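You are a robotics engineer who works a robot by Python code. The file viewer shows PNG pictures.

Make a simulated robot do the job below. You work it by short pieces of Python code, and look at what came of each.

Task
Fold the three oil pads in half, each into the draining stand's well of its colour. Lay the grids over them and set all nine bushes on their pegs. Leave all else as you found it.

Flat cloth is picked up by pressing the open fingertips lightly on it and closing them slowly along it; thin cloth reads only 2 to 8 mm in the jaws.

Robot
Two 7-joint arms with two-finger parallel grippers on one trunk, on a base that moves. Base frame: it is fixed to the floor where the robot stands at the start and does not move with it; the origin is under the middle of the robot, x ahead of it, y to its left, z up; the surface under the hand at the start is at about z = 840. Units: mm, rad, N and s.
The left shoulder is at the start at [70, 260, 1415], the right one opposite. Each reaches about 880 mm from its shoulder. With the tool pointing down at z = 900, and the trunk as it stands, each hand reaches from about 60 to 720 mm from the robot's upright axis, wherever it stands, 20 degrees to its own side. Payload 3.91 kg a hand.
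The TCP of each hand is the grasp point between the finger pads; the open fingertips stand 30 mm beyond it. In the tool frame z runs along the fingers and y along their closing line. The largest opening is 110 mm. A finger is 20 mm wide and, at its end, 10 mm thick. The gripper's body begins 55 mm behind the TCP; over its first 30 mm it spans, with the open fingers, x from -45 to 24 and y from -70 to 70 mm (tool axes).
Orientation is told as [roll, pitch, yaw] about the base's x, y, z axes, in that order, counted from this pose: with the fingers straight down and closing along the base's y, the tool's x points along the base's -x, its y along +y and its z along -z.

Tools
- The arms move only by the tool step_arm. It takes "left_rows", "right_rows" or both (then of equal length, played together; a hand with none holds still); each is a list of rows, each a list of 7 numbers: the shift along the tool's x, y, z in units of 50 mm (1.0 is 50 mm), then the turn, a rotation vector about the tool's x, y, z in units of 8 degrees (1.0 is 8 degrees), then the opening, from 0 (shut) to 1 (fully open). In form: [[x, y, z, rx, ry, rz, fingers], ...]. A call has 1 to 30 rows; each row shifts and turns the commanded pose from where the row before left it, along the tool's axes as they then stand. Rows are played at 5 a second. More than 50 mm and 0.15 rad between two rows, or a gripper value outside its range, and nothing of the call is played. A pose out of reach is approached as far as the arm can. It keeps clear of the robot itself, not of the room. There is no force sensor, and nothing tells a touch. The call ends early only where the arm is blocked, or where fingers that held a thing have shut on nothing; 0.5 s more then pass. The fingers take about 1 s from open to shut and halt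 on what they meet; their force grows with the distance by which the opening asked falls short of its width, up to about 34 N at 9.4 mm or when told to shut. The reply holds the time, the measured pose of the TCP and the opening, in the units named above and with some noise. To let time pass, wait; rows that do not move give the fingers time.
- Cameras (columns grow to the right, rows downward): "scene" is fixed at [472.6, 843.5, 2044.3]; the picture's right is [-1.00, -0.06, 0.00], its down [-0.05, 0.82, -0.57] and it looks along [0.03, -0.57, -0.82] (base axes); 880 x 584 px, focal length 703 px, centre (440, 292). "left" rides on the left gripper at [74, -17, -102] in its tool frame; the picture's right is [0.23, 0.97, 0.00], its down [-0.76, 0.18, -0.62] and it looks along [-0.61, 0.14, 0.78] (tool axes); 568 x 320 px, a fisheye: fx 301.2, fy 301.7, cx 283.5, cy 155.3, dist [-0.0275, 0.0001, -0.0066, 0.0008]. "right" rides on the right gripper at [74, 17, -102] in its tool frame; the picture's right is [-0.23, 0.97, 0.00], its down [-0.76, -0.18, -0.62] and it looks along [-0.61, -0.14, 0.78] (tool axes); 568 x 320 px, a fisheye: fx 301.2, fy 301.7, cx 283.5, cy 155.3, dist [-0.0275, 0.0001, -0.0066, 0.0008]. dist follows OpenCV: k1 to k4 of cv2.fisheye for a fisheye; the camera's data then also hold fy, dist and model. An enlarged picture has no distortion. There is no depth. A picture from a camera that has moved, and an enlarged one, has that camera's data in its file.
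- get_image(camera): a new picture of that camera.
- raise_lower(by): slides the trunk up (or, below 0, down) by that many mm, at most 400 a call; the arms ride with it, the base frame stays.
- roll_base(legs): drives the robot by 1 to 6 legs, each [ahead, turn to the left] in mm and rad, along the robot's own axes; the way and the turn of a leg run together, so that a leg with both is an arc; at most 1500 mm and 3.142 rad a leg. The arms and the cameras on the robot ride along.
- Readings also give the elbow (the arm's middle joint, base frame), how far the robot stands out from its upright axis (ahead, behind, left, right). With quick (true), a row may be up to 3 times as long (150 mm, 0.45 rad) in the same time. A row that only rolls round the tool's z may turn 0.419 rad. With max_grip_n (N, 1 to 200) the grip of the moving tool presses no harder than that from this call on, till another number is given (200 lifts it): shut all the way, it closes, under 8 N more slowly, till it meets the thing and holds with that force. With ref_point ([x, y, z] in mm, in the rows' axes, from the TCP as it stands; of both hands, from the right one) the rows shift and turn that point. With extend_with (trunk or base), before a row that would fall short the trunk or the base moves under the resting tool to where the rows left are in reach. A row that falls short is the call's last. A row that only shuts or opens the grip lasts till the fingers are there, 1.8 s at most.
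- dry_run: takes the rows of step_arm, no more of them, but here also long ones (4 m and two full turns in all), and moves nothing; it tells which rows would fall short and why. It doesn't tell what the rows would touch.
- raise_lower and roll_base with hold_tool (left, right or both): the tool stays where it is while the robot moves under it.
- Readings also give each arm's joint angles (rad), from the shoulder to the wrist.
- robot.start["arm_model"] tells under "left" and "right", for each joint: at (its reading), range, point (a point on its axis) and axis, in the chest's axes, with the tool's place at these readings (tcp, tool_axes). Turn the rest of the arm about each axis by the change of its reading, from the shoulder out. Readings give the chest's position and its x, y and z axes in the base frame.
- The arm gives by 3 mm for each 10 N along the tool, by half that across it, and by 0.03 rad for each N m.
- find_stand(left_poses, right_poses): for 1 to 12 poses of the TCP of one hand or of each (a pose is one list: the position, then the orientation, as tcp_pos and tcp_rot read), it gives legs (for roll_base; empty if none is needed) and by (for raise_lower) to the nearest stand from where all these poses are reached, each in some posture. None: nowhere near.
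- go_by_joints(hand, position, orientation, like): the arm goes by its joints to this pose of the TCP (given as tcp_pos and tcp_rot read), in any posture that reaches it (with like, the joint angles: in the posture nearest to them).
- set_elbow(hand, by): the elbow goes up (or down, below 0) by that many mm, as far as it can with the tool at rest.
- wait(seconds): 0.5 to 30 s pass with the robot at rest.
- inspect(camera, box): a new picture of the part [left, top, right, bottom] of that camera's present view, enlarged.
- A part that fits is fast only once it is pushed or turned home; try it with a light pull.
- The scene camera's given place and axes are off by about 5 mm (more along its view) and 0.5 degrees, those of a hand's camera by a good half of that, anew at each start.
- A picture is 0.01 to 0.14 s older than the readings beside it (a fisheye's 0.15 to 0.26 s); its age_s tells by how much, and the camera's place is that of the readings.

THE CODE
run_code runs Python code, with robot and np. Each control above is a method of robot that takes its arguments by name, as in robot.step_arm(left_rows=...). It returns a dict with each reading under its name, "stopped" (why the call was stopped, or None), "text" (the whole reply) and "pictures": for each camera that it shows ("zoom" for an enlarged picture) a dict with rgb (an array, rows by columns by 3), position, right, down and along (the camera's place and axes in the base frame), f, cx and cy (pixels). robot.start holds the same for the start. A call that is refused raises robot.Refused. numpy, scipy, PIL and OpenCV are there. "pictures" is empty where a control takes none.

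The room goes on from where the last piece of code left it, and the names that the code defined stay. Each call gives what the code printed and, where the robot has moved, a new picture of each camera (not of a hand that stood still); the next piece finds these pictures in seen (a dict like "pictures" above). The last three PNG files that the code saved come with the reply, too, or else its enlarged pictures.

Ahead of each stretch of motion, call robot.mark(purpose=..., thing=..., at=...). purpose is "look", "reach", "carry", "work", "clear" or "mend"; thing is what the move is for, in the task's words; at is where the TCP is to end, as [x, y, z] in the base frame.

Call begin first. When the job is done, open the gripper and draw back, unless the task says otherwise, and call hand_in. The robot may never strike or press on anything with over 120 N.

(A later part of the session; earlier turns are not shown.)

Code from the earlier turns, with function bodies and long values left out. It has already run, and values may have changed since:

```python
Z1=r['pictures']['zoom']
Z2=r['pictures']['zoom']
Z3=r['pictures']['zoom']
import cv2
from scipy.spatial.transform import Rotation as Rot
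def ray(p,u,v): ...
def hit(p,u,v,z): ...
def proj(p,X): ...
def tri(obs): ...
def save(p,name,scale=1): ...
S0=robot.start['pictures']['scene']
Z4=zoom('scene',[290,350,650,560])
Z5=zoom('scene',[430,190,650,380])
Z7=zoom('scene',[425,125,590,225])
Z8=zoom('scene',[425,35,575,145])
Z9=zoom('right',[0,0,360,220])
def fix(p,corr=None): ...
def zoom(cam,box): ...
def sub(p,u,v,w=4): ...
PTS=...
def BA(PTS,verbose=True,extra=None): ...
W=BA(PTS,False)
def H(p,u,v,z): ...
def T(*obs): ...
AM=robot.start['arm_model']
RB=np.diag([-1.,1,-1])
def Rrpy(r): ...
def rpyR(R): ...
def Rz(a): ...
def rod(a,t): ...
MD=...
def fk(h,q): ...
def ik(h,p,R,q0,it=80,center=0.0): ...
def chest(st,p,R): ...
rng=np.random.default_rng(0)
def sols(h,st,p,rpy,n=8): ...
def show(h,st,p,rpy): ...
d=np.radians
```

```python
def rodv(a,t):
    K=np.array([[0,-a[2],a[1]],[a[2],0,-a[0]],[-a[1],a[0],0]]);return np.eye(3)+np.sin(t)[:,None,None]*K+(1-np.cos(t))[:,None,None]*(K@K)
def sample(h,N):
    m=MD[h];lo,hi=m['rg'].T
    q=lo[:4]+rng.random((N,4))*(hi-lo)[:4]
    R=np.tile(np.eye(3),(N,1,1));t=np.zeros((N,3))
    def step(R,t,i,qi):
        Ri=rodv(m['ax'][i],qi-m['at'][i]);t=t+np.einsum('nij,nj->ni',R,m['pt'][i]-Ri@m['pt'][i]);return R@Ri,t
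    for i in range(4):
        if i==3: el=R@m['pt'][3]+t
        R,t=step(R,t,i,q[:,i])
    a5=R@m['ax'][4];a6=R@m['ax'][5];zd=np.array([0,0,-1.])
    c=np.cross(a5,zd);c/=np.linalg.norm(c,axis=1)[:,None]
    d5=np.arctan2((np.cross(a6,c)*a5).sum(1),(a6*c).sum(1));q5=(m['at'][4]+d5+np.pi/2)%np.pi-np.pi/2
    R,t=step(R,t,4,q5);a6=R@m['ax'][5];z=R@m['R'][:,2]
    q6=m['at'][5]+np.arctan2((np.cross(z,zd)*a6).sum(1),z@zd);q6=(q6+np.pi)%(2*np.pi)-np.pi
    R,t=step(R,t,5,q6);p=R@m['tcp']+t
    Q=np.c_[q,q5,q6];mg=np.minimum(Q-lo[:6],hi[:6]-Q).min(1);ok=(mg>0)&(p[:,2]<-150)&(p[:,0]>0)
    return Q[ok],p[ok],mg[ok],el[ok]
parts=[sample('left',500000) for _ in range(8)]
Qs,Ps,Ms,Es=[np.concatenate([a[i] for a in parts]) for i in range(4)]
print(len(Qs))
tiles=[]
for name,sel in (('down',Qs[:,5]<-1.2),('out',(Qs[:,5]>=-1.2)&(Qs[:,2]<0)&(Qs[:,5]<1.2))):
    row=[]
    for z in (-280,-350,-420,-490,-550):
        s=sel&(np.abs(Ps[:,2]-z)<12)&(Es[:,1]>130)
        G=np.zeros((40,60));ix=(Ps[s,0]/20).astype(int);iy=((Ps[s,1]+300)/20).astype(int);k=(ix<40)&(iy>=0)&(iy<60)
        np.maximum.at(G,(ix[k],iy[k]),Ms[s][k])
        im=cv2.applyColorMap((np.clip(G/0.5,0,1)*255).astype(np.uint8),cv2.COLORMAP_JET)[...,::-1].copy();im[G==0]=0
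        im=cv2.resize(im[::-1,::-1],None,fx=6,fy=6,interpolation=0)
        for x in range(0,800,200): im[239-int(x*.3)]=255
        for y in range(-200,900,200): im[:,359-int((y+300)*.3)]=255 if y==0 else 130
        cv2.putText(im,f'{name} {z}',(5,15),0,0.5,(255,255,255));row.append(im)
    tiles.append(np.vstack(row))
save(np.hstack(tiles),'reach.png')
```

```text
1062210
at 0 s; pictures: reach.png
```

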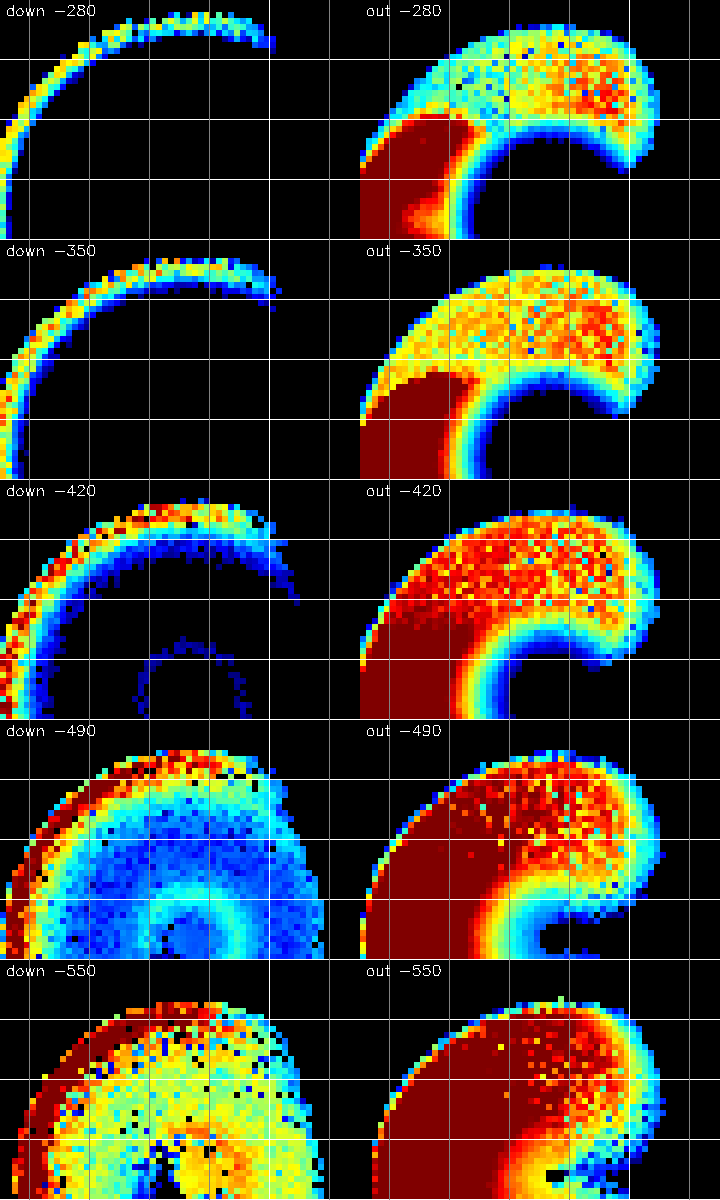

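```python
def ortho(p,c,yaw,z,w,h,s=2.0):
    # top view, picture up = frame's +x, picture left = frame's +y
    q=fix(p);j,i=np.meshgrid(np.arange(int(w*s)),np.arange(int(h*s)))
    a=(h/2-i/s);b=(w/2-j/s);cs,sn=np.cos(yaw),np.sin(yaw)
    X=np.stack([c[0]+a*cs-b*sn,c[1]+a*sn+b*cs,np.full(a.shape,float(z))],-1)-q['position']
    x,y,zz=X@q['right'],X@q['down'],X@q['along']
    if q.get('model')=='fisheye':
        r=np.hypot(x,y);th=np.arctan2(r,zz);k=q['dist'];t=th*(1+k[0]*th**2+k[1]*th**4+k[2]*th**6+k[3]*th**8)/np.maximum(r,1e-9)
        u,v=q['cx']+q['f']*x*t,q['cy']+q['fy']*y*t
    else:
        zz=np.where(zz>1,zz,1e-3);u,v=q['cx']+q['f']*x/zz,q['cy']+q['f']*y/zz
    return cv2.remap(p['rgb'],u.astype(np.float32),v.astype(np.float32),cv2.INTER_CUBIC)
def gridlines(im,s=2.0,step=25,col=(255,0,0)):
    im=im.copy();hh,ww=im.shape[:2];o=im.copy()
    for k in range(-20,21):
        cv2.line(o,(int(round(ww/2+k*step*s)),0),(int(round(ww/2+k*step*s)),hh),col if k else (0,255,0),1)
        cv2.line(o,(0,int(round(hh/2+k*step*s))),(ww,int(round(hh/2+k*step*s))),col if k else (0,255,0),1)
    return cv2.addWeighted(im,.65,o,.35,0)
PAD={'yellow':np.array([354.7,-22.7]),'white':np.array([323,304.6]),'blue':np.array([630.5,334.3])};PY=d(4.0)
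save(np.hstack([gridlines(ortho(p,PAD[n],PY,840.5,300,300,1.5),1.5) for p,n in ((Z5,'yellow'),(Z4,'white'),(Z4,'blue'))]),'pads.png')
SY=d(5.2);SC=np.array([424,-524.])
save(np.hstack([gridlines(ortho(Z1,SC,SY,889,580,340,2.2),2.2)]),'stand.png')
save(np.hstack([gridlines(ortho(Z9,SC,SY,889,580,340,2.2),2.2)]),'stand2.png')
```

```text
at 0 s; pictures: pads.png, stand.png, stand2.png
```

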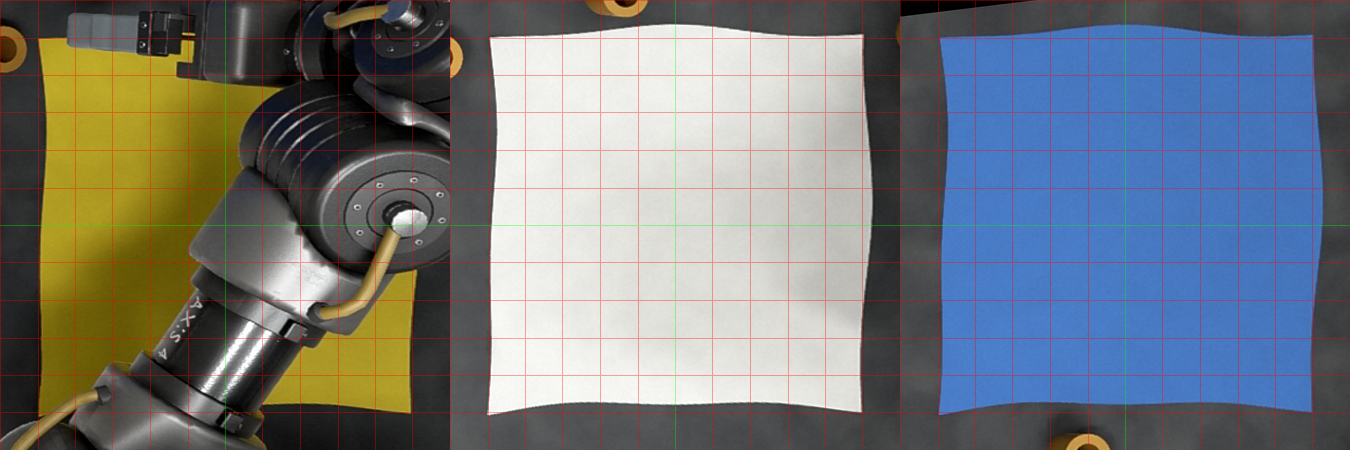

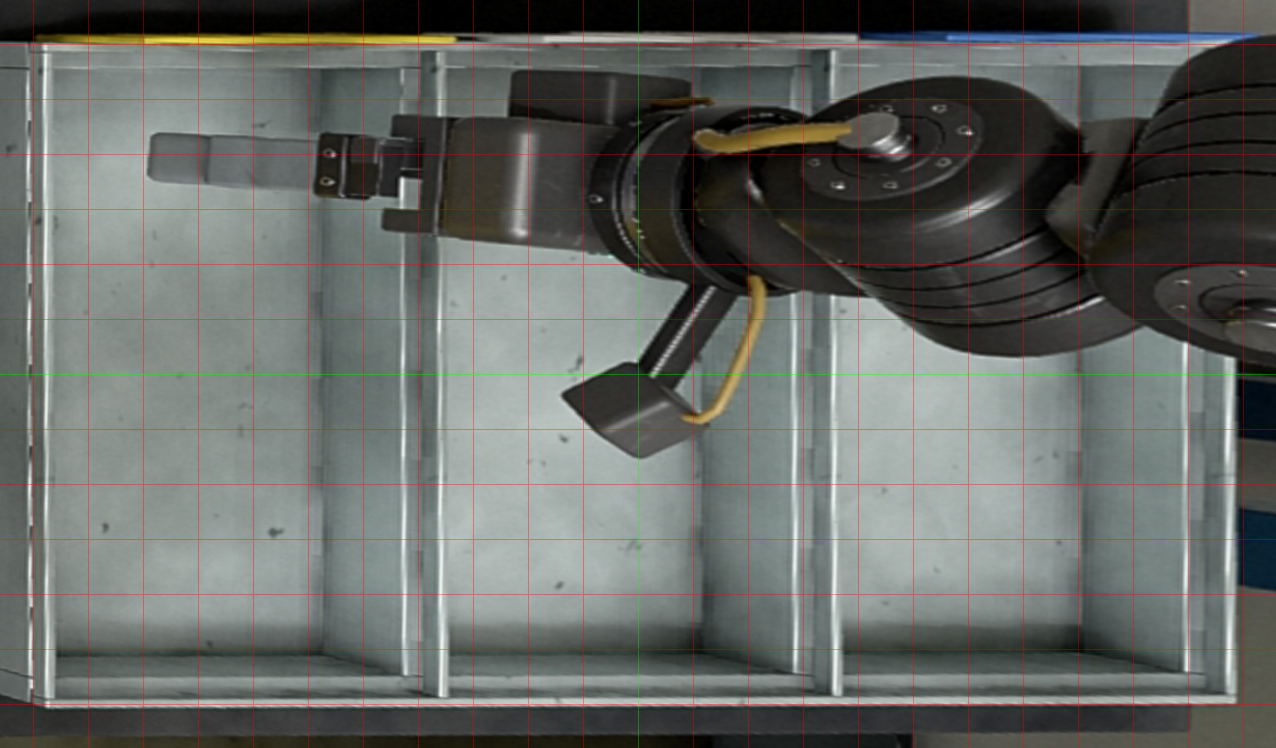

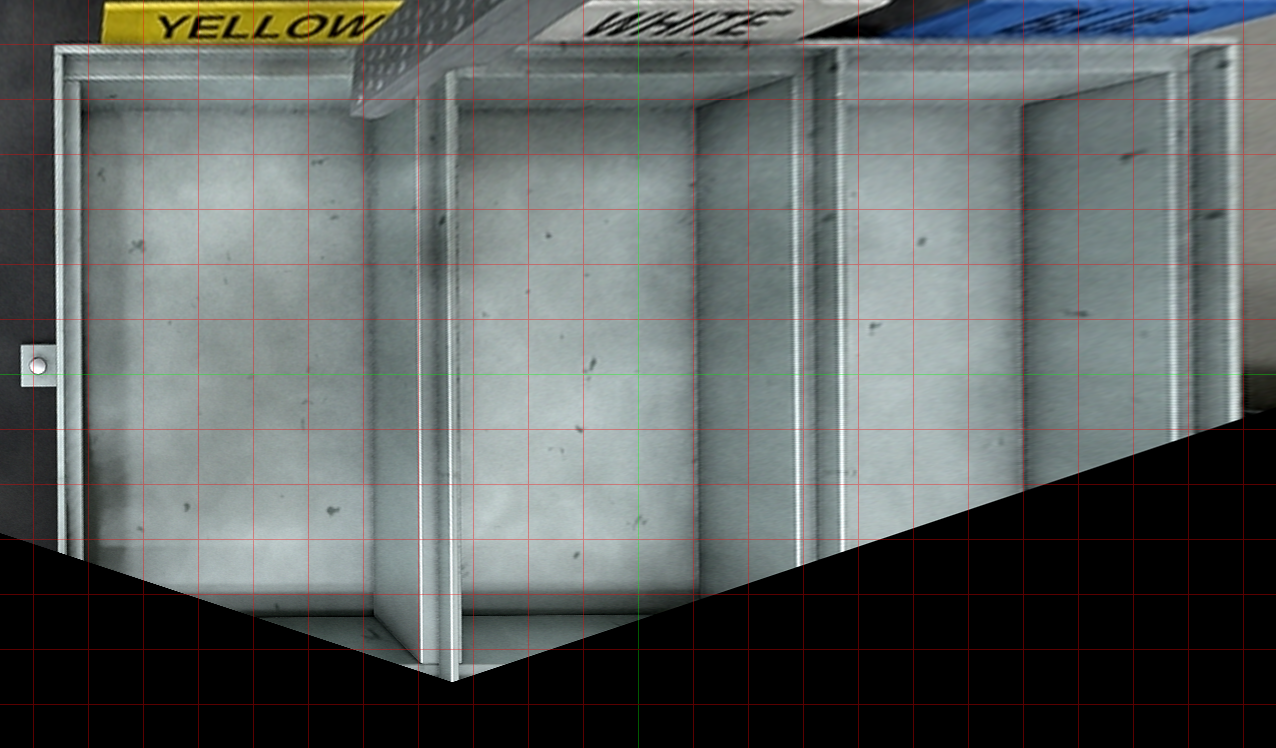

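```python
from scipy.spatial.transform import Slerp
from scipy.interpolate import PchipInterpolator
ST=dict(robot.start)
CMD={h:[np.array(ST[h+'_tcp_pos'],float),Rrpy([0,0,0]),110.] for h in ('left','right')}
def Ry(yaw,roll=0,pitch=0): return Rrpy([roll,pitch,yaw])
def meas(h): return np.array(ST[h+'_tcp_pos'],float),Rrpy(ST[h+'_tcp_rot'])
def sync(*hs):
    for h in hs or ('left','right'): CMD[h][0],CMD[h][1]=meas(h)
def path(h,wps,start=None):
    """wps: (pos, R or None, opening or None, rows); smooth monotone spline through the way points"""
    p0,R0_,g0=start or CMD[h];P=[p0];Rs=[R0_];G=[g0];t=[0]
    for p,R,g,n in wps:
        P.append(P[-1] if p is None else np.array(p,float));Rs.append(Rs[-1] if R is None else R);G.append(G[-1] if g is None else g);t.append(t[-1]+n)
    k=np.arange(1,t[-1]+1);t=np.array(t,float)
    pp=PchipInterpolator(np.r_[-2,t,t[-1]+2],np.array([P[0]]+P+[P[-1]]))(k) if t[-1]>2 else np.array([[np.interp(x,t,np.array(P)[:,i]) for i in range(3)] for x in k])
    RR=Slerp(t,Rot.from_matrix(np.array(Rs)))(k).as_matrix();gg=np.interp(k,t,G)
    return [(a,b,c) for a,b,c in zip(pp,RR,gg)]
def rows(h,poses,check=True):
    p,R,_=CMD[h];out=[]
    for p2,R2,g in poses:
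        dp=R.T@(p2-p);w=Rot.from_matrix(R.T@R2).as_rotvec()
        if check: assert np.linalg.norm(dp)<=49.9 and np.linalg.norm(w)<=0.1499,(h,len(out),np.linalg.norm(dp),np.linalg.norm(w))
        out.append([*map(float,dp/50),*map(float,w/d(8)),float(np.clip(g/110,0,1))]);p,R=p2,R2
    return out
def dry(left=None,right=None):
    kw={h+'_rows':rows(h,ps,False) for h,ps in (('left',left),('right',right)) if ps}
    print(robot.dry_run(**kw)['text'])
def upd(r,quiet=False):
    ST.update({k:v for k,v in r.items() if k not in('pictures',)})
    for c,p in r.get('pictures',{}).items(): p['cam']=c
    if r.get('stopped'): print('STOPPED',r['stopped'])
    if not quiet:
        for h in ('left','right'):
            if h+'_tcp_pos' in r:
                with np.printoptions(precision=2): print(h,np.array(r[h+'_tcp_pos']),'rot',np.degrees(r[h+'_tcp_rot']),'grip',r[h+'_grip_width'],'err',meas(h)[0]-CMD[h][0],'q',np.array(r[h+'_joint angles']),'elb',r[h+'_elbow'])
        print('t',r.get('time'),'base',r.get('robot x, y, heading'),'chest',r.get('chest position'))
    return r
def go(left=None,right=None,quiet=False,**kw):
    a={h+'_rows':rows(h,ps) for h,ps in (('left',left),('right',right)) if ps}
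    r=robot.step_arm(**a,**kw)
    for h,ps in (('left',left),('right',right)):
        if ps: CMD[h]=[np.array(ps[-1][0]),ps[-1][1],ps[-1][2]]
    upd(r,quiet)
    extra=[l for l in r['text'].split('\n') if l.split(':')[0] not in r]
    if extra and not quiet: print(extra)
    return r
def uv(a): return np.array([np.cos(a),np.sin(a)]),np.array([-np.sin(a),np.cos(a)])
def padgrips(n,half=85):
    u,v=uv(PY);c=PAD[n]+2.5*u;return c+half*v,c-half*v
gl,gr=padgrips('yellow');print(gl,gr)
RL,RR_=Ry(PY-np.pi/2),Ry(PY+np.pi/2)
pl=path('left',[([*gl,915],RL,44,14),([*gl,869],None,None,4),([*(gl+[30,0]),1045],None,None,8)])
pr=path('right',[([*gr,915],RR_,44,14),([*gr,869],None,None,4),([*(gr+[30,0]),1045],None,None,8)])
dry(pl,pr)
st=(0,0,0,1415)
for z,dx in ((915,0),(869,0),(1045,30)):
    show('left',st,[*(gl+[dx,0]),z],[0,0,PY-np.pi/2]);show('right',st,[*(gr+[dx,0]),z],[0,0,PY+np.pi/2])
```

```text
[351.3  62.3] [ 363.1 -107.3]
left hand would fall short: row 2, 3, 4, 5, 6, 7, 8, 9, 10, 11, 12, 13, 14, 21, 22, 23, 24, 25, 26 (row 2: the arm would meet the robot's body; short by 5.0 mm and 0.105 rad; another posture of the arm reaches the last pose; with extend_with the robot looks for a place from which the rows are in reach)
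left [np.float64(351.2646098573989), np.float64(62.267335456445366), 915] 
     [ 1.19  0.11 -1.99  1.79 -1.2  -0.47  1.74] margin 0.26 elbow [ 417.  273. -152.]
     [ 0.04  0.02 -0.68  1.86  0.13 -1.89 -0.94] margin 0.12 elbow [ 110.  247. -377.]
right [np.float64(363.1232103939002), np.float64(-107.31855308772474), 915] 
     [ 1.19  0.24 -1.97  1.84 -1.18 -0.48  1.51] margin 0.28 elbow [ 413. -322. -149.]
     [-0.04 -0.07 -0.35  1.9  -0.25 -1.9  -1.06] margin 0.11 elbow [  84. -223. -377.]
     [ 0.05  0.09 -0.65  1.9   0.31 -1.9  -1.29] margin 0.11 elbow [ 113. -275. -377.]
left [np.float64(351.2646098573989), np.float64(62.267335456445366), 869] 
     [ 1.04  0.14 -1.9   1.64 -1.19 -0.55  1.55] margin 0.27 elbow [ 391.  283. -201.]
     [-0.   -0.02 -0.57  1.73 -0.1  -1.74 -0.83] margin 0.26 elbow [  95.  237. -378.]
     [ 0.17  0.07 -1.01  1.67  0.96 -1.79 -1.46] margin 0.22 elbow [ 149.  262. -371.]
right [np.float64(363.1232103939002), np.float64(-107.31855308772474), 869] 
     [ 1.04  0.26 -1.88  1.68 -1.17 -0.56  1.32] margin 0.30 elbow [ 387. -329. -197.]
     [-0.01  0.03 -0.54  1.77  0.14 -1.75 -1.24] margin 0.26 elbow [  92. -257. -379.]
left [np.float64(381.2646098573989), np.float64(62.267335456445366), 1045] NONE
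right [np.float64(393.1232103939002), np.float64(-107.31855308772474), 1045] 
     [ 1.58  0.22 -2.02  2.07 -1.17 -0.2   1.74] margin 0.30 elbow [ 445. -314.   -9.]
at 0 s; pictures: scene
```

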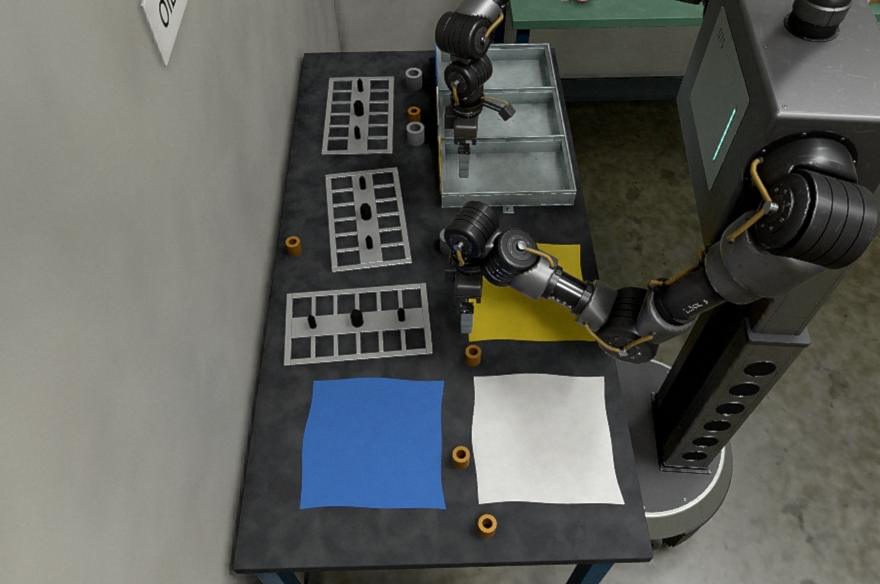

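```python
QOUT=np.array([1.3,0.2,-1.95,1.8,-1.18,-0.4,1.6])
def ikw(h,st,p,R,q0=None):
    pc,Rc=chest(st,p,R);q,e,P=ik(h,pc,Rc,QOUT if q0 is None else q0,60,0.15)
    m=MD[h];return q,e,np.minimum(q-m['rg'][:,0],m['rg'][:,1]-q).min(),P
q0=np.array(ST['left_joint angles'])
for z in (940,980):
    q1,e,mg,P=ikw('left',st,[*gl,z],RL);print(np.round(q1,2).tolist(),e,mg)
    for s in np.linspace(0,1,9):
        p,R,P,A=fk('left',q0+(q1-q0)*s);p=p+[0,0,1415]
        tips=[p+R@[0,y,30] for y in (-65,65)]
        print(p,'tilt',round(np.degrees(np.arccos(-R[2,2]))),'low',round(min(t[2] for t in tips)),'cam',p+R@[74,-17,-102],'elbow',P[3]+[0,0,1415])
print(ikw('left',st,[*(gl+[30,0]),1045],RL)[:3])
```

```text
[1.27, 0.09, -2.01, 1.86, -1.2, -0.42, 1.83] 1.6545222997450253e-13 0.2639588422404182
[476.7  85.8 969.9] tilt 0 low 940 cam [ 402.9   68.7 1072. ] elbow [ 201.3  193.9 1065.2]
[ 531.1   21.1 1028.5] tilt 20 low 998 cam [ 424.7   18.5 1098. ] elbow [ 241.4  199.4 1081.9]
[ 547.1  -53.3 1081.9] tilt 37 low 1054 cam [ 427.6  -29.5 1118.2] elbow [ 278.4  205.7 1102.6]
[ 525.6 -122.2 1112.5] tilt 48 low 1086 cam [ 411.8  -67.  1124.8] elbow [ 312.1  213.  1126.7]
[ 478.7 -168.3 1109.8] tilt 52 low 1081 cam [ 383.7  -83.8 1113.6] elbow [ 342.6  221.3 1153.9]
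[ 424.1 -176.6 1074.6] tilt 47 low 1043 cam [ 354.   -71.3 1087.7] elbow [ 369.6  231.  1184. ]
[ 379.3 -138.6 1020.3] tilt 36 low 986 cam [ 332.7  -26.3 1057.5] elbow [ 393.1  242.  1216.8]
[354.9 -55.4 968. ] tilt 20 low 935 cam [ 325.    46.4 1038.1] elbow [ 412.7  254.4 1252.1]
[351.3  62.3 940. ] tilt 0 low 910 cam [ 329.1  134.9 1042. ] elbow [ 428.2  268.2 1289.8]
[1.39, 0.07, -2.03, 1.97, -1.2, -0.35, 1.94] 1.0387588566904425e-13 0.2705451262383842
[476.7  85.8 969.9] tilt 0 low 940 cam [ 402.9   68.7 1072. ] elbow [ 201.3  193.9 1065.2]
[ 537.6   17.  1041.1] tilt 22 low 1012 cam [ 429.    15.  1107.1] elbow [ 246.3  198.4 1084.7]
[ 553.7  -62.6 1108.3] tilt 41 low 1084 cam [ 432.5  -37.1 1137. ] elbow [ 287.5  203.7 1109.2]
[ 526.8 -136.4 1149.9] tilt 53 low 1128 cam [ 413.7  -78.3 1151.6] elbow [ 324.6  209.9 1138.1]
[ 472.3 -185.2 1152.5] tilt 57 low 1128 cam [ 381.1  -96.9 1144.9] elbow [ 357.4  217.3 1171. ]
[ 412.2 -193.  1117.1] tilt 52 low 1088 cam [ 348.1  -83.2 1120.1] elbow [ 385.7  226.1 1207.2]
[ 366.9 -151.2 1059.7] tilt 39 low 1028 cam [ 326.7  -34.4 1090.2] elbow [ 409.2  236.2 1246.7]
[ 347.4  -61.8 1005.6] tilt 21 low 974 cam [ 321.8   43.  1072.9] elbow [ 427.7  247.8 1288.8]
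[351.3  62.3 980. ] tilt 0 low 950 cam [ 329.1  134.9 1082. ] elbow [ 440.6  260.7 1333.5]
(array([ 1.6,  0.1, -2. ,  2. , -1.2, -0.2,  2. ]), np.float64(2.4080798475108163e-13), np.float64(0.2967610767980704))
at 0 s; pictures: none, as the robot has not moved
```

```python
q1,e,mg,P=ikw('left',st,[*gl,940],RL)
robot.mark(purpose='reach',thing='yellow oil pad',at=[*map(float,gl),869])
try:
    r=robot.go_by_joints(hand='left',position=[*map(float,gl),940],orientation=[0,0,float(PY-np.pi/2)],like=q1.tolist())
    CMD['left'][:2]=[np.array([*gl,940.]),RL];upd(r);print(r['text'])
except robot.Refused as ex: print('refused',ex)
```

```text
left [351.1  62.5 940. ] rot [  0.11  -0.23 -86.  ] grip 110.0 err [-0.16  0.23  0.  ] q [ 1.28  0.09 -2.03  1.87 -1.19 -0.42  1.84] elb [430.0, 267.0, 1293.0]
right [ 502.5 -287.   996.4] rot [0. 0. 0.] grip 110.0 err [ 0.2 -0.1 -0.2] q [ 1.39  0.66 -1.83  1.66 -1.22 -0.18  2.56] elb [381.0, -468.0, 1348.0]
t 3.4 base [-3.0, 0.3, 0.002] chest [0.3, -0.1, 1414.1]
time: 3.4
left_tcp_pos: [351.1, 62.5, 940.0]
left_tcp_rot: [0.002, -0.004, -1.501]
left_grip_width: 110.0
left_joint angles: [1.281, 0.093, -2.028, 1.873, -1.185, -0.419, 1.836]
left_elbow: [430.0, 267.0, 1293.0]
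right_tcp_pos: [502.5, -287.0, 996.4]
right_tcp_rot: [0.0, 0.0, 0.0]
right_grip_width: 110.0
right_joint angles: [1.386, 0.658, -1.827, 1.662, -1.215, -0.18, 2.562]
right_elbow: [381.0, -468.0, 1348.0]
trunk travel left (down, up): [-925.0, 15.0]
robot x, y, heading: [-3.0, 0.3, 0.002]
stands out: [570.0, 280.0, 340.0, 540.0]
chest position: [0.3, -0.1, 1414.1]
chest axes: [[1.0, 0.0, -0.0002], [0.0, 1.0, 0.0001], [0.0002, -0.0001, 1.0]]
at 3 s; pictures: scene, left
```

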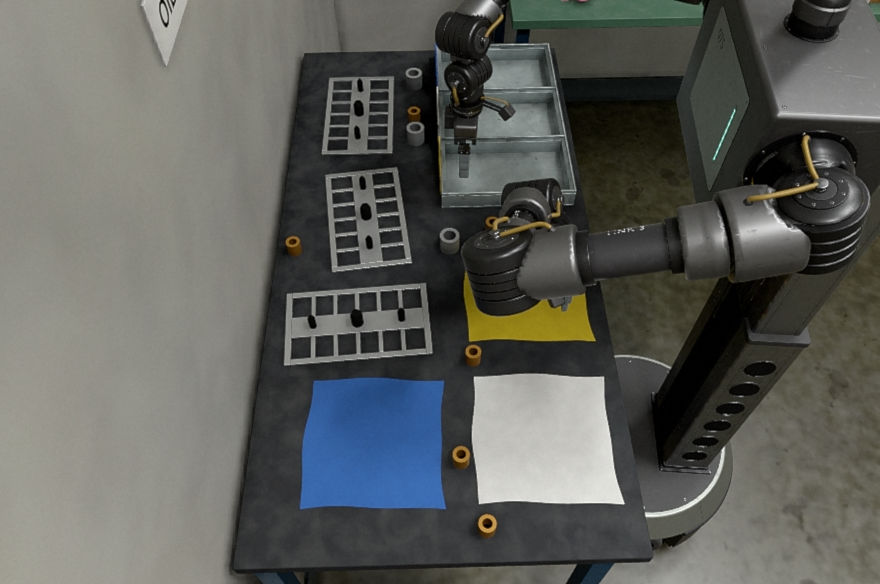

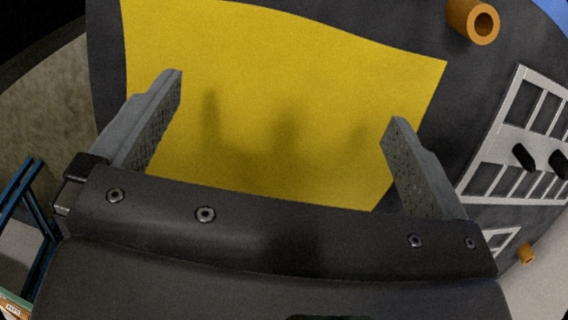

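```python
L1=dict(seen['left']);L1['cam']='left'
print(H(L1,447,61,840.5),W['y++'],H(L1,484,24,870.4),W['oA'],H(L1,521,64,844),W['g1-+'])
pl=path('left',[([*gl,905],RL,44,14),([*gl,869],None,None,4),([*(gl+[30,0]),1045],None,None,8)])
pr=path('right',[([*gr,905],RR_,44,14),([*gr,869],None,None,4),([*(gr+[30,0]),1045],None,None,8)])
dry(pl,pr)
ZL3=zoom('left',[330,0,568,200]);ZL4=zoom('left',[60,0,300,200])
```

```text
[472.3 107.4 840.5] [470.7 109.9 840.1] [465.5 148.9 870.4] [461.3 150.3 870.4] [547.1 142.1 844. ] [541.9 143.6 844.6]
every row is in reach
at 3 s; pictures: scene, 026_zoom.png, 027_zoom.png
```

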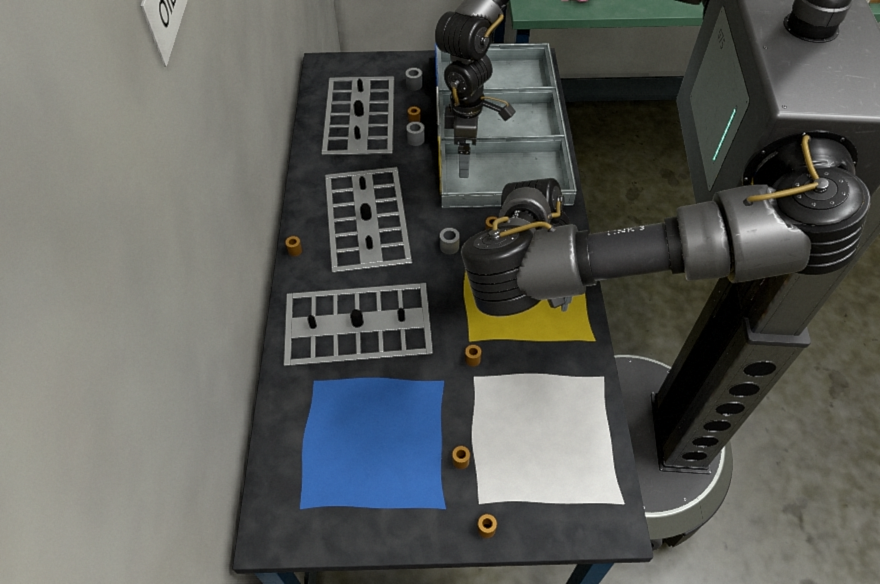

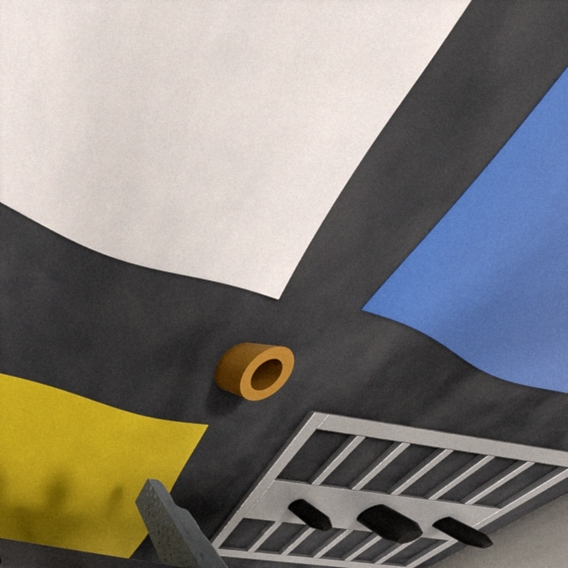

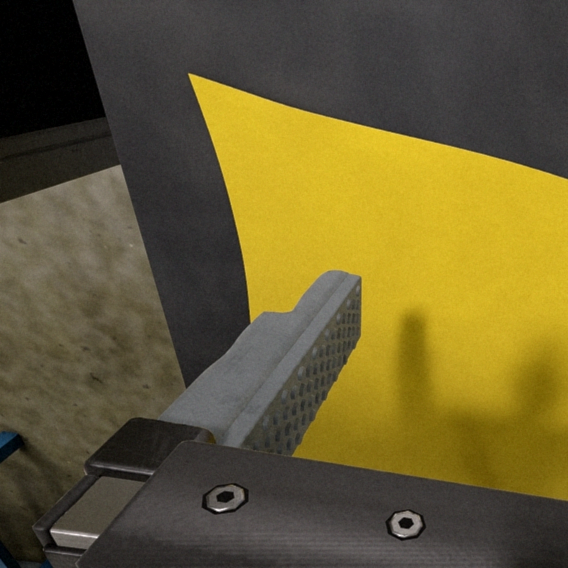

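```python
PTS['y++'][0].append(sub(ZL3,208,425));PTS['w+-'][0].append(sub(ZL3,279,299));PTS['oA'][0].append((ZL3,267,373))
PTS['b--']=([sub(Z4,377,111),sub(ZL3,361,309)],1);PTS['g1-+'][0].append((ZL3,314,412))
PTS['y-+']=([sub(Z5,608,464),sub(ZL4,188,73)],1)
W=BA(PTS)
```

```text
{'scene': array([-1.88, -1.79,  3.73,  0.52, -0.39, -0.27]), 'left': array([-2.38, -0.22,  0.39, -0.07,  0.13,  0.12]), 'right': array([-0.18, -0.49, -1.98,  0.02, -0.06, -0.15])} table 839.9570237588421 bushtop 870.9665546045173 cost 12.111536315307978
y++ [470.3 107.7 840.9] [array([-0.7, -0.5]), array([ 0. , -0.4]), array([0.2, 0. ]), array([ 0.4, -0.2])]
y+- [ 490.1 -140.4  840.6] [array([-0.3, -0.2]), array([0.7, 0.5])]
w+- [458.6 186.2 841.2] [array([-0.3,  0.2]), array([-0.3, -0. ]), array([-0.3, -0.2])]
w++ [438.9 434.  841.3] [array([-0. ,  0.2]), array([-0.3, -0.4])]
b-+ [495.4 446.2 840.5] [array([-0.1, -0.3]), array([0.6, 0.5])]
b+- [764.7 216.1 841.1] [array([0.3, 0.3]), array([-0.3,  0.5])]
oA [461.5 149.  871.1] [array([-0.2,  1.5]), array([0.3, 1.4]), array([-1.6,  0.2])]
oB [473.8 358.2 871. ] [array([0.6, 0.1]), array([-0.3,  0.7])]
oC [424.1 475.4 870.9] [array([ 0.1, -0.2]), array([0.3, 0.6])]
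gA [ 523.9 -132.5  879.2] [array([-0. ,  0.1]), array([-0. , -0.1])]
oD [ 433.  -183.9  871. ] [array([-0.1,  0.1]), array([ 0. , -0.1])]
bolt [ 397.5 -249.   845.2] [array([-0.9,  0. ]), array([-0.5, -0.4]), array([ 0.1, -0.6])]
g1-+ [541.2 141.3 845.3] [array([-0.2, -0.3]), array([-0.1,  0. ]), array([-0.2, -1. ]), array([ 0.3, -0.3])]
g1-- [568.2 -26.6 844.7] [array([-0.2, -0.1]), array([ 0. , -0.3])]
s++ [ 549.2 -246.9  888.9] [array([0.4, 0.3]), array([-0.9,  0.4]), array([0.4, 1.7])]
st1 [ 330.8 -420.   840. ] [array([ 0., -0.]), array([0.1, 0. ])]
st2 [ 326.5 -338.   841.6] [array([ 0.3, -0.2]), array([0.3, 0.2])]
b-- [514.6 198.5 840.9] [array([-0.2, -0.5]), array([-0.1, -0.3])]
y-+ [219.9  90.3 841.1] [array([0.9, 0. ]), array([ 0.3, -0. ])]
at 3 s; pictures: none, as the robot has not moved
```

```python
PAD['yellow']+=[-0.3,-1.5];PAD['white']+=[-0.3,-2.8];PAD['blue']+=[-0.6,-3.2]
gl,gr=padgrips('yellow')
robot.mark(purpose='reach',thing='yellow oil pad',at=[*map(float,gr),869])
mid=np.array([420,-175,965.])
pr=path('right',[(mid,Ry(d(52)),75,7),([*gr,905],RR_,44,7),([*gr,876],None,None,3),([*gr,869],None,None,3)])
pl=path('left',[([*gl,930],RL,75,7),([*gl,905],RL,44,7),([*gl,876],None,None,3),([*gl,869],None,None,3)])
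r=go(pl,pr)
```

```text
left [351.2  60.6 871.3] rot [  0.   0. -86.] grip 44.0 err [ 0.24 -0.17  2.3 ] q [ 1.15  0.08 -2.08  1.66 -1.06 -0.47  1.64] elb [409.0, 264.0, 1245.0]
right [ 362.2 -108.8  871.5] rot [-0.17  0.23 94.19] grip 44.0 err [-0.62  0.02  2.5 ] q [ 1.15  0.21 -2.07  1.71 -1.04 -0.49  1.4 ] elb [407.0, -313.0, 1249.0]
t 7.6 base [-3.0, 0.3, 0.002] chest [-0.8, -0.0, 1415.7]
at 8 s; pictures: scene, right, left
```

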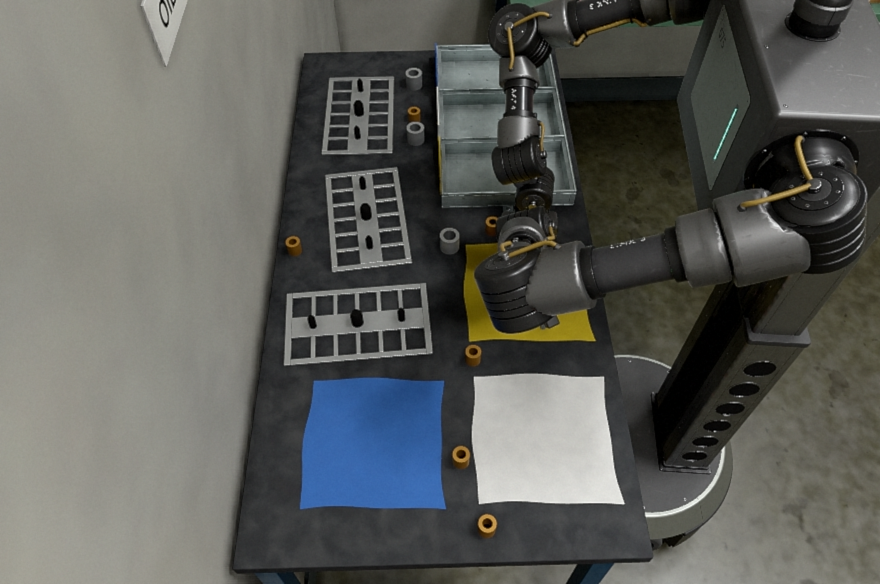

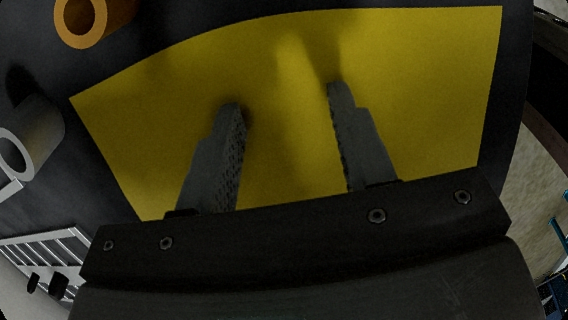

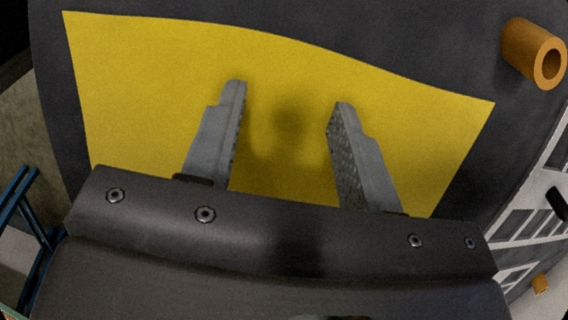

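```python
robot.mark(purpose='work',thing='yellow oil pad',at=[*map(float,gr),869])
cl=lambda h: path(h,[(None,None,0,10),(None,None,0,2)])
r=go(cl('left'),cl('right'))
```

```text
left [350.7  60.4 871.3] rot [  0.23  -0.29 -86.17] grip 2.0 err [-0.26 -0.37  2.3 ] q [ 1.15  0.08 -2.08  1.67 -1.06 -0.48  1.63] elb [409.0, 265.0, 1244.0]
right [ 363.2 -108.3  871.5] rot [-0.23 -0.11 93.68] grip 2.0 err [0.38 0.52 2.5 ] q [ 1.16  0.21 -2.08  1.72 -1.03 -0.48  1.41] elb [408.0, -313.0, 1251.0]
t 12.0 base [-3.0, 0.3, 0.002] chest [-0.6, -0.2, 1415.0]
at 12 s; pictures: scene, right, left
```

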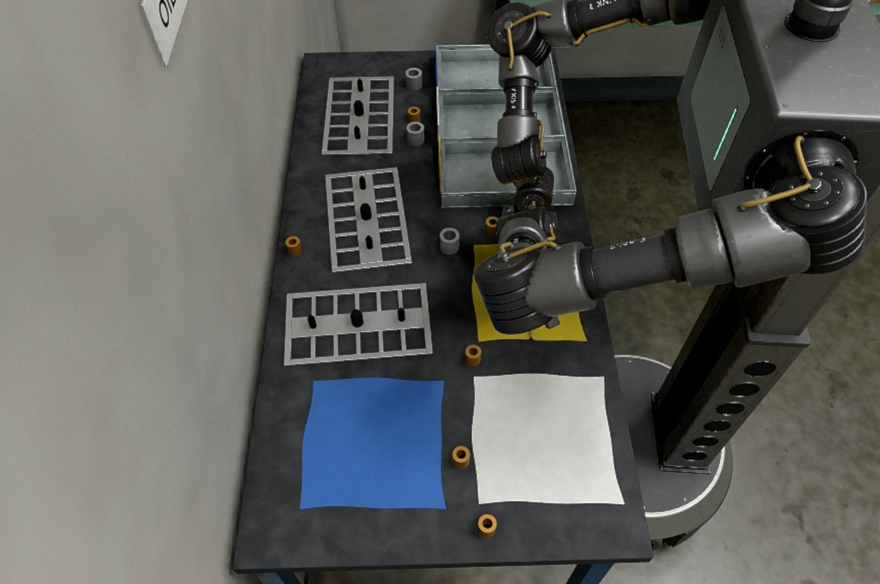

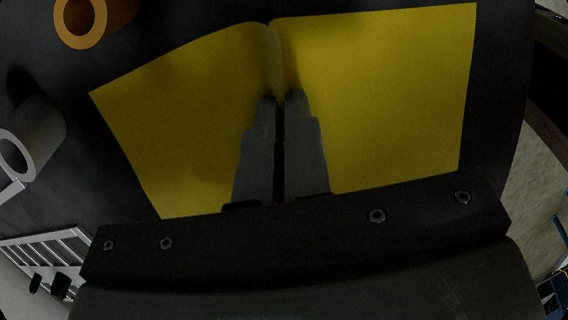

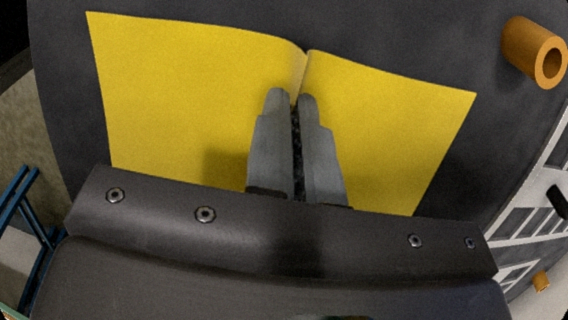

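```python
robot.mark(purpose='carry',thing='yellow oil pad',at=[float(gr[0]+30),float(gr[1]),1045])
pl=path('left',[([*gl,970],None,None,7),([*(gl+[30,0]),1045],None,None,5)])
pr=path('right',[([*gr,970],None,None,7),([*(gr+[30,0]),1045],None,None,5)])
r=go(pl,pr)
ZL=zoom('left',[150,0,420,200]);ZR=zoom('right',[150,0,420,200]);ZS=zoom('scene',[430,170,630,370])
```

```text
left [ 381.4   60.6 1044.7] rot [  0.11  -0.29 -86.17] grip 2.0 err [ 0.44 -0.17 -0.3 ] q [ 1.54  0.1  -1.95  2.02 -1.23 -0.2   1.96] elb [449.0, 270.0, 1391.0]
right [ 392.3 -108.8 1045.1] rot [-0.11 -0.11 93.68] grip 2.0 err [-0.52  0.02  0.1 ] q [ 1.55  0.24 -1.98  2.07 -1.22 -0.21  1.74] elb [444.0, -321.0, 1396.0]
t 14.9 base [-3.0, 0.3, 0.002] chest [0.3, 0.2, 1415.2]
at 15 s; pictures: scene, right, left, 034_zoom.png, 035_zoom.png, 036_zoom.png
```

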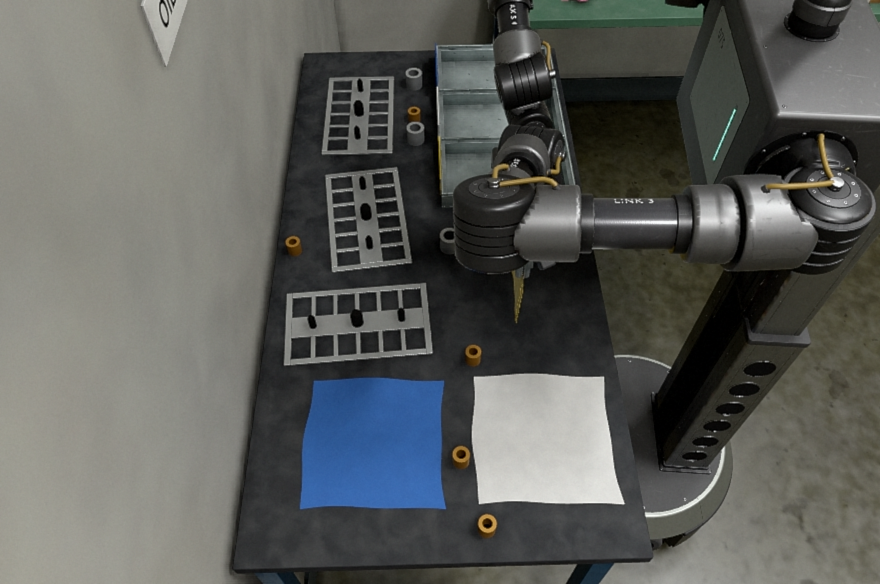

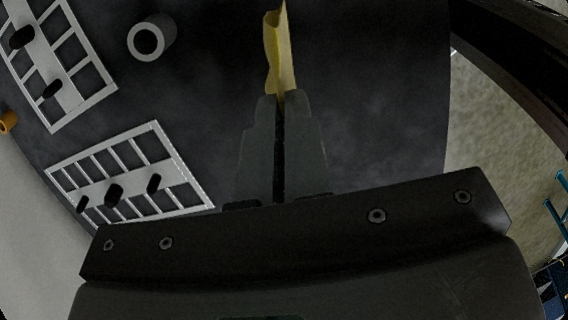

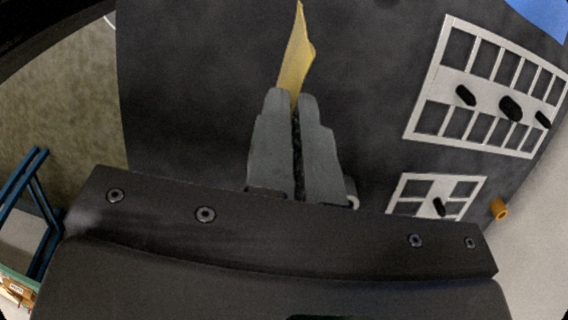

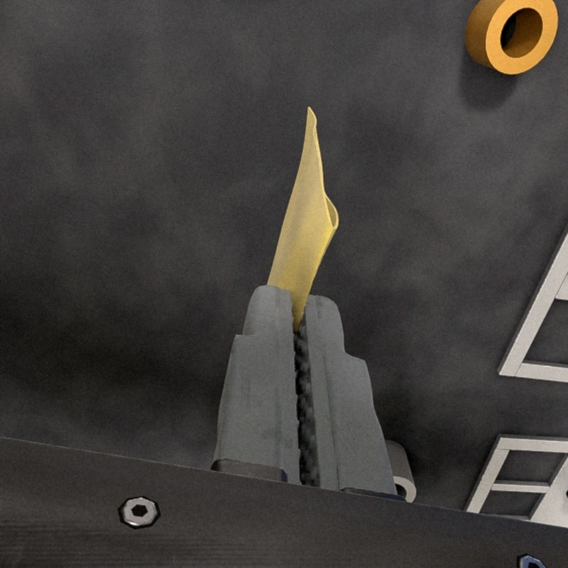

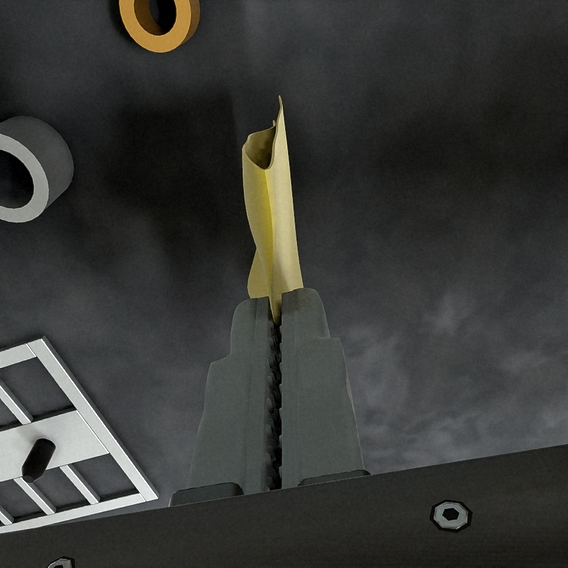

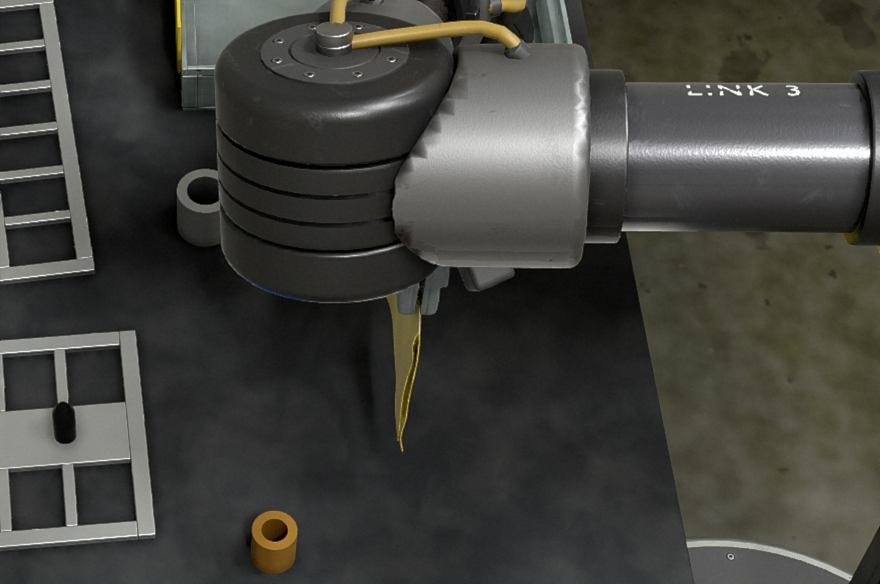

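```python
print('corner',T((ZS,402,451),(ZL,310,107)))
save(gridlines(ortho(Z1,SC,SY,889.5,580,340,2.2),2.2),'stand.png')
save(gridlines(ortho(Z9,SC,SY,889.5,580,340,2.2),2.2),'stand2.png')
def well(k): return SC+uv(SY)[1]*178.5*{'yellow':1,'white':0,'blue':-1}[k]
def laypose(k,b,ztip,tilt=0,half=85):
    u,v=uv(SY);out={}
    for h,s in (('left',1),('right',-1)):
        R=Rot.from_rotvec(np.r_[u,0]*tilt).as_matrix()@Ry(SY-np.pi if h=='left' else SY)
        tip=np.r_[well(k)+s*half*u+b*v,ztip];out[h]=(tip-30*R[:,2],R)
    return out
print(laypose('yellow',-36,847,d(10)))
def score(st,poses):
    o=[]
    for h,(p,R) in poses:
        q,e,mg,P=ikw(h,st,p,R,np.array([1.3,0,-1.9,1.4,-1.15,-0.3,1.4]));o.append(round(float(mg),2) if e<1 else -round(float(e)))
    return o
ps=[x for a in ((70,1015,0),(66,947,0),(-36,847,d(10)),(-45,930,d(10))) for x in laypose('yellow',*a).items()]
for a,hd in ((0,-45),(0,-50),(0,-55),(50,-45),(50,-50),(80,-45),(80,-50)):
    th=d(hd);stt=(-3+a*np.sin(th)/th,a*(1-np.cos(th))/th,th,1415);print(a,hd,np.round(stt[:2]),score(stt,ps))
```

```text
corner (array([381.2,  99.5, 900.5]), [array([-1.7, -0.8]), array([-2.3, -2.1])])
{'left': (array([ 496.2, -379.6,  876.5]), array([[ 1. ,  0.1, -0. ],
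       [ 0.1, -1. ,  0.2],
       [ 0. , -0.2, -1. ]])), 'right': (array([ 326.9, -395. ,  876.5]), array([[-1. , -0.1, -0. ],
       [-0.1,  1. ,  0.2],
       [ 0. ,  0.2, -1. ]]))}
0 -45 [-3. -0.] [0.29, 0.24, 0.3, 0.22, -387, 0.31, -213, 0.29]
0 -50 [-3. -0.] [0.29, 0.21, 0.31, 0.21, -244, 0.23, -8, 0.27]
0 -55 [-3. -0.] [0.28, 0.11, 0.31, 0.12, -34, 0.02, 0.21, 0.19]
50 -45 [ 42. -19.] [0.3, 0.24, 0.3, 0.22, -178, 0.32, 0.11, 0.31]
50 -50 [ 41. -20.] [0.29, 0.24, 0.3, 0.21, 0.16, 0.3, 0.19, 0.3]
80 -45 [ 69. -30.] [0.3, 0.25, 0.3, 0.22, 0.02, 0.33, 0.18, 0.31]
80 -50 [ 67. -33.] [0.29, 0.24, 0.3, 0.21, 0.23, 0.31, 0.21, 0.3]
at 15 s; pictures: stand.png, stand2.png
```

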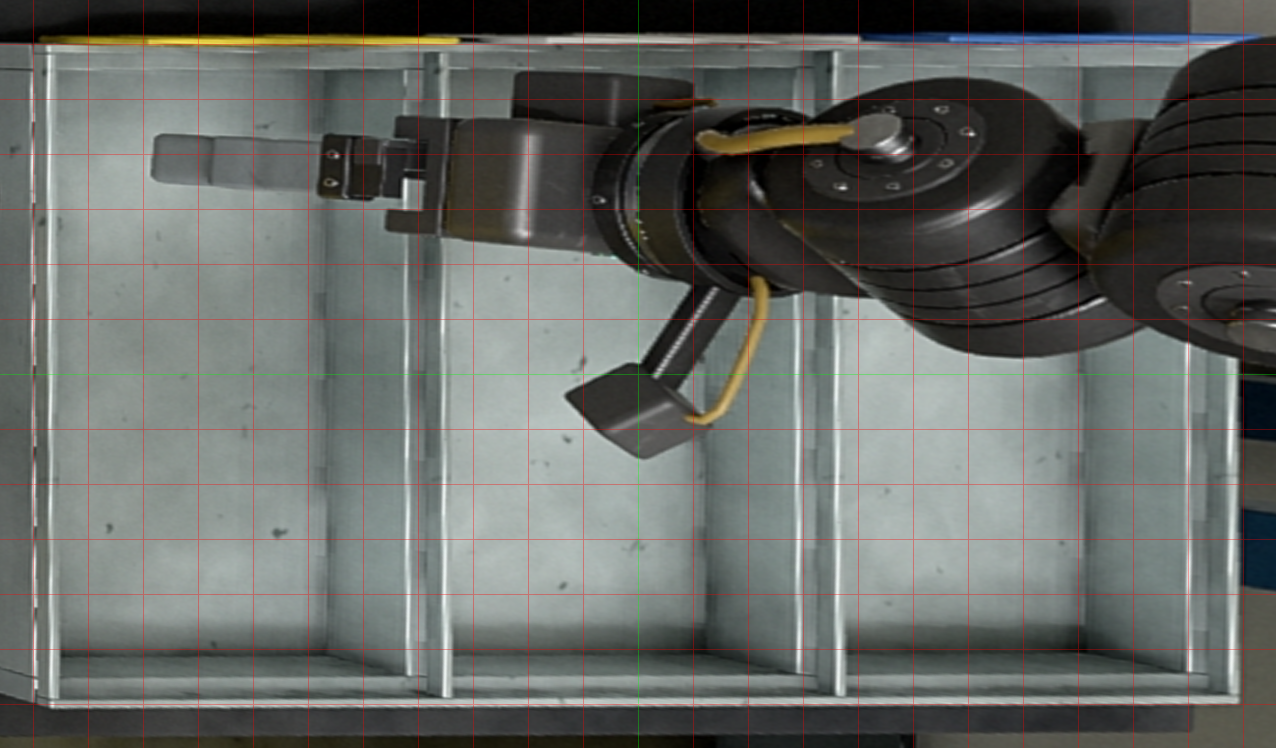

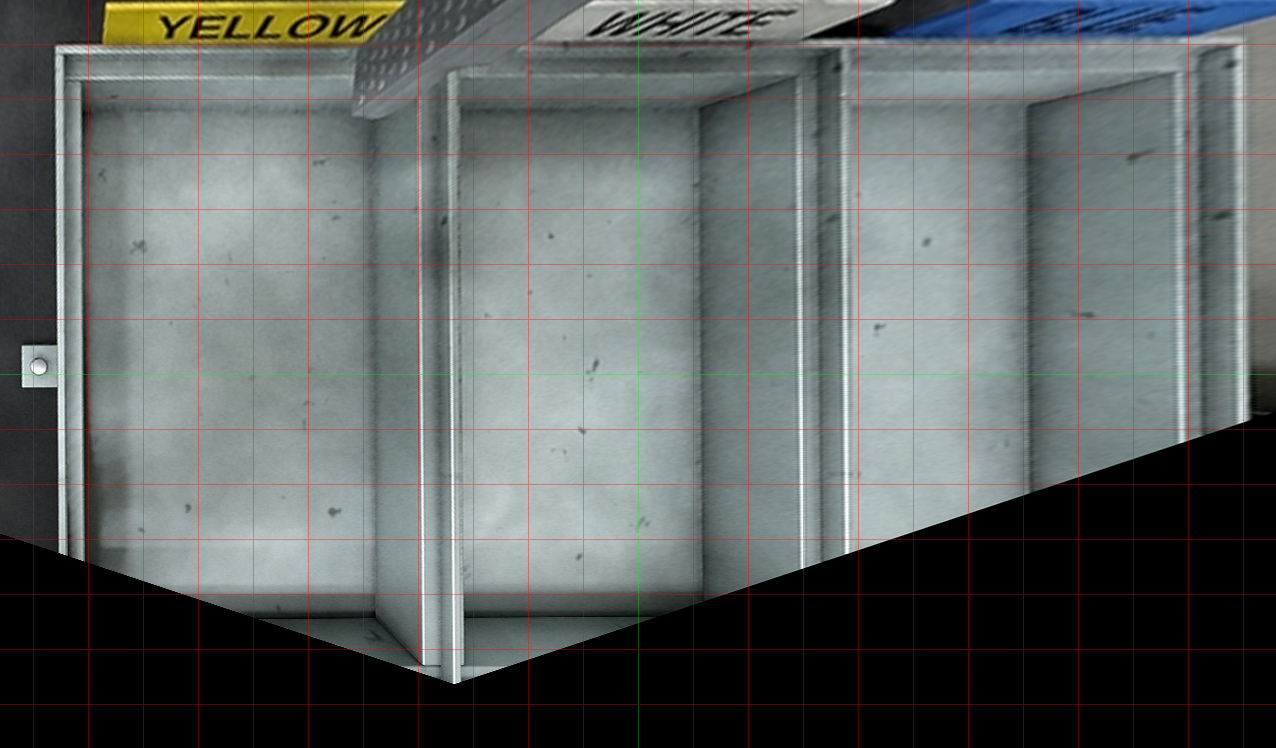

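```python
SC=np.array([424.3,-527.])
def base():
    x,y,h=ST['robot x, y, heading'];c=ST['chest position'];return (c[0],c[1],h,c[2])
def roll(legs,**kw):
    b0=base();old={h:list(CMD[h]) for h in CMD}
    r=robot.roll_base(legs=[[float(a),float(b)] for a,b in legs],**kw);ST.update({k:v for k,v in r.items() if k!='pictures'})
    b1=base();Rr=Rz(b1[2]-b0[2])
    for h in CMD:
        if kw.get('hold_tool') in (h,'both'): continue
        CMD[h][0]=Rr@(old[h][0]-[b0[0],b0[1],0])+[b1[0],b1[1],0];CMD[h][1]=Rr@old[h][1]
    upd(r);print([l for l in r['text'].split('\n') if l.split(':')[0] not in r]);return r
robot.mark(purpose='carry',thing='yellow oil pad',at=[*map(float,laypose('yellow',-42,847,d(10))['right'][0])])
r=roll([[80,d(-50)]])
```

```text
left [ 355.5 -288.4 1044.7] rot [   0.11    0.11 -136.88] grip 2.0 err [ 1.5   2.07 -0.3 ] q [ 1.54  0.1  -1.95  2.02 -1.24 -0.19  1.96] elb [560.0, -209.0, 1392.0]
right [ 231.9 -404.7 1044.9] rot [-0.11 -0.23 43.09] grip 2.0 err [ 2.33  1.6  -0.1 ] q [ 1.55  0.24 -1.97  2.07 -1.22 -0.21  1.74] elb [101.0, -579.0, 1396.0]
t 18.1 base [67.9, -32.7, -0.889] chest [67.6, -32.5, 1415.2]
[]
at 18 s; pictures: scene, right, left
```

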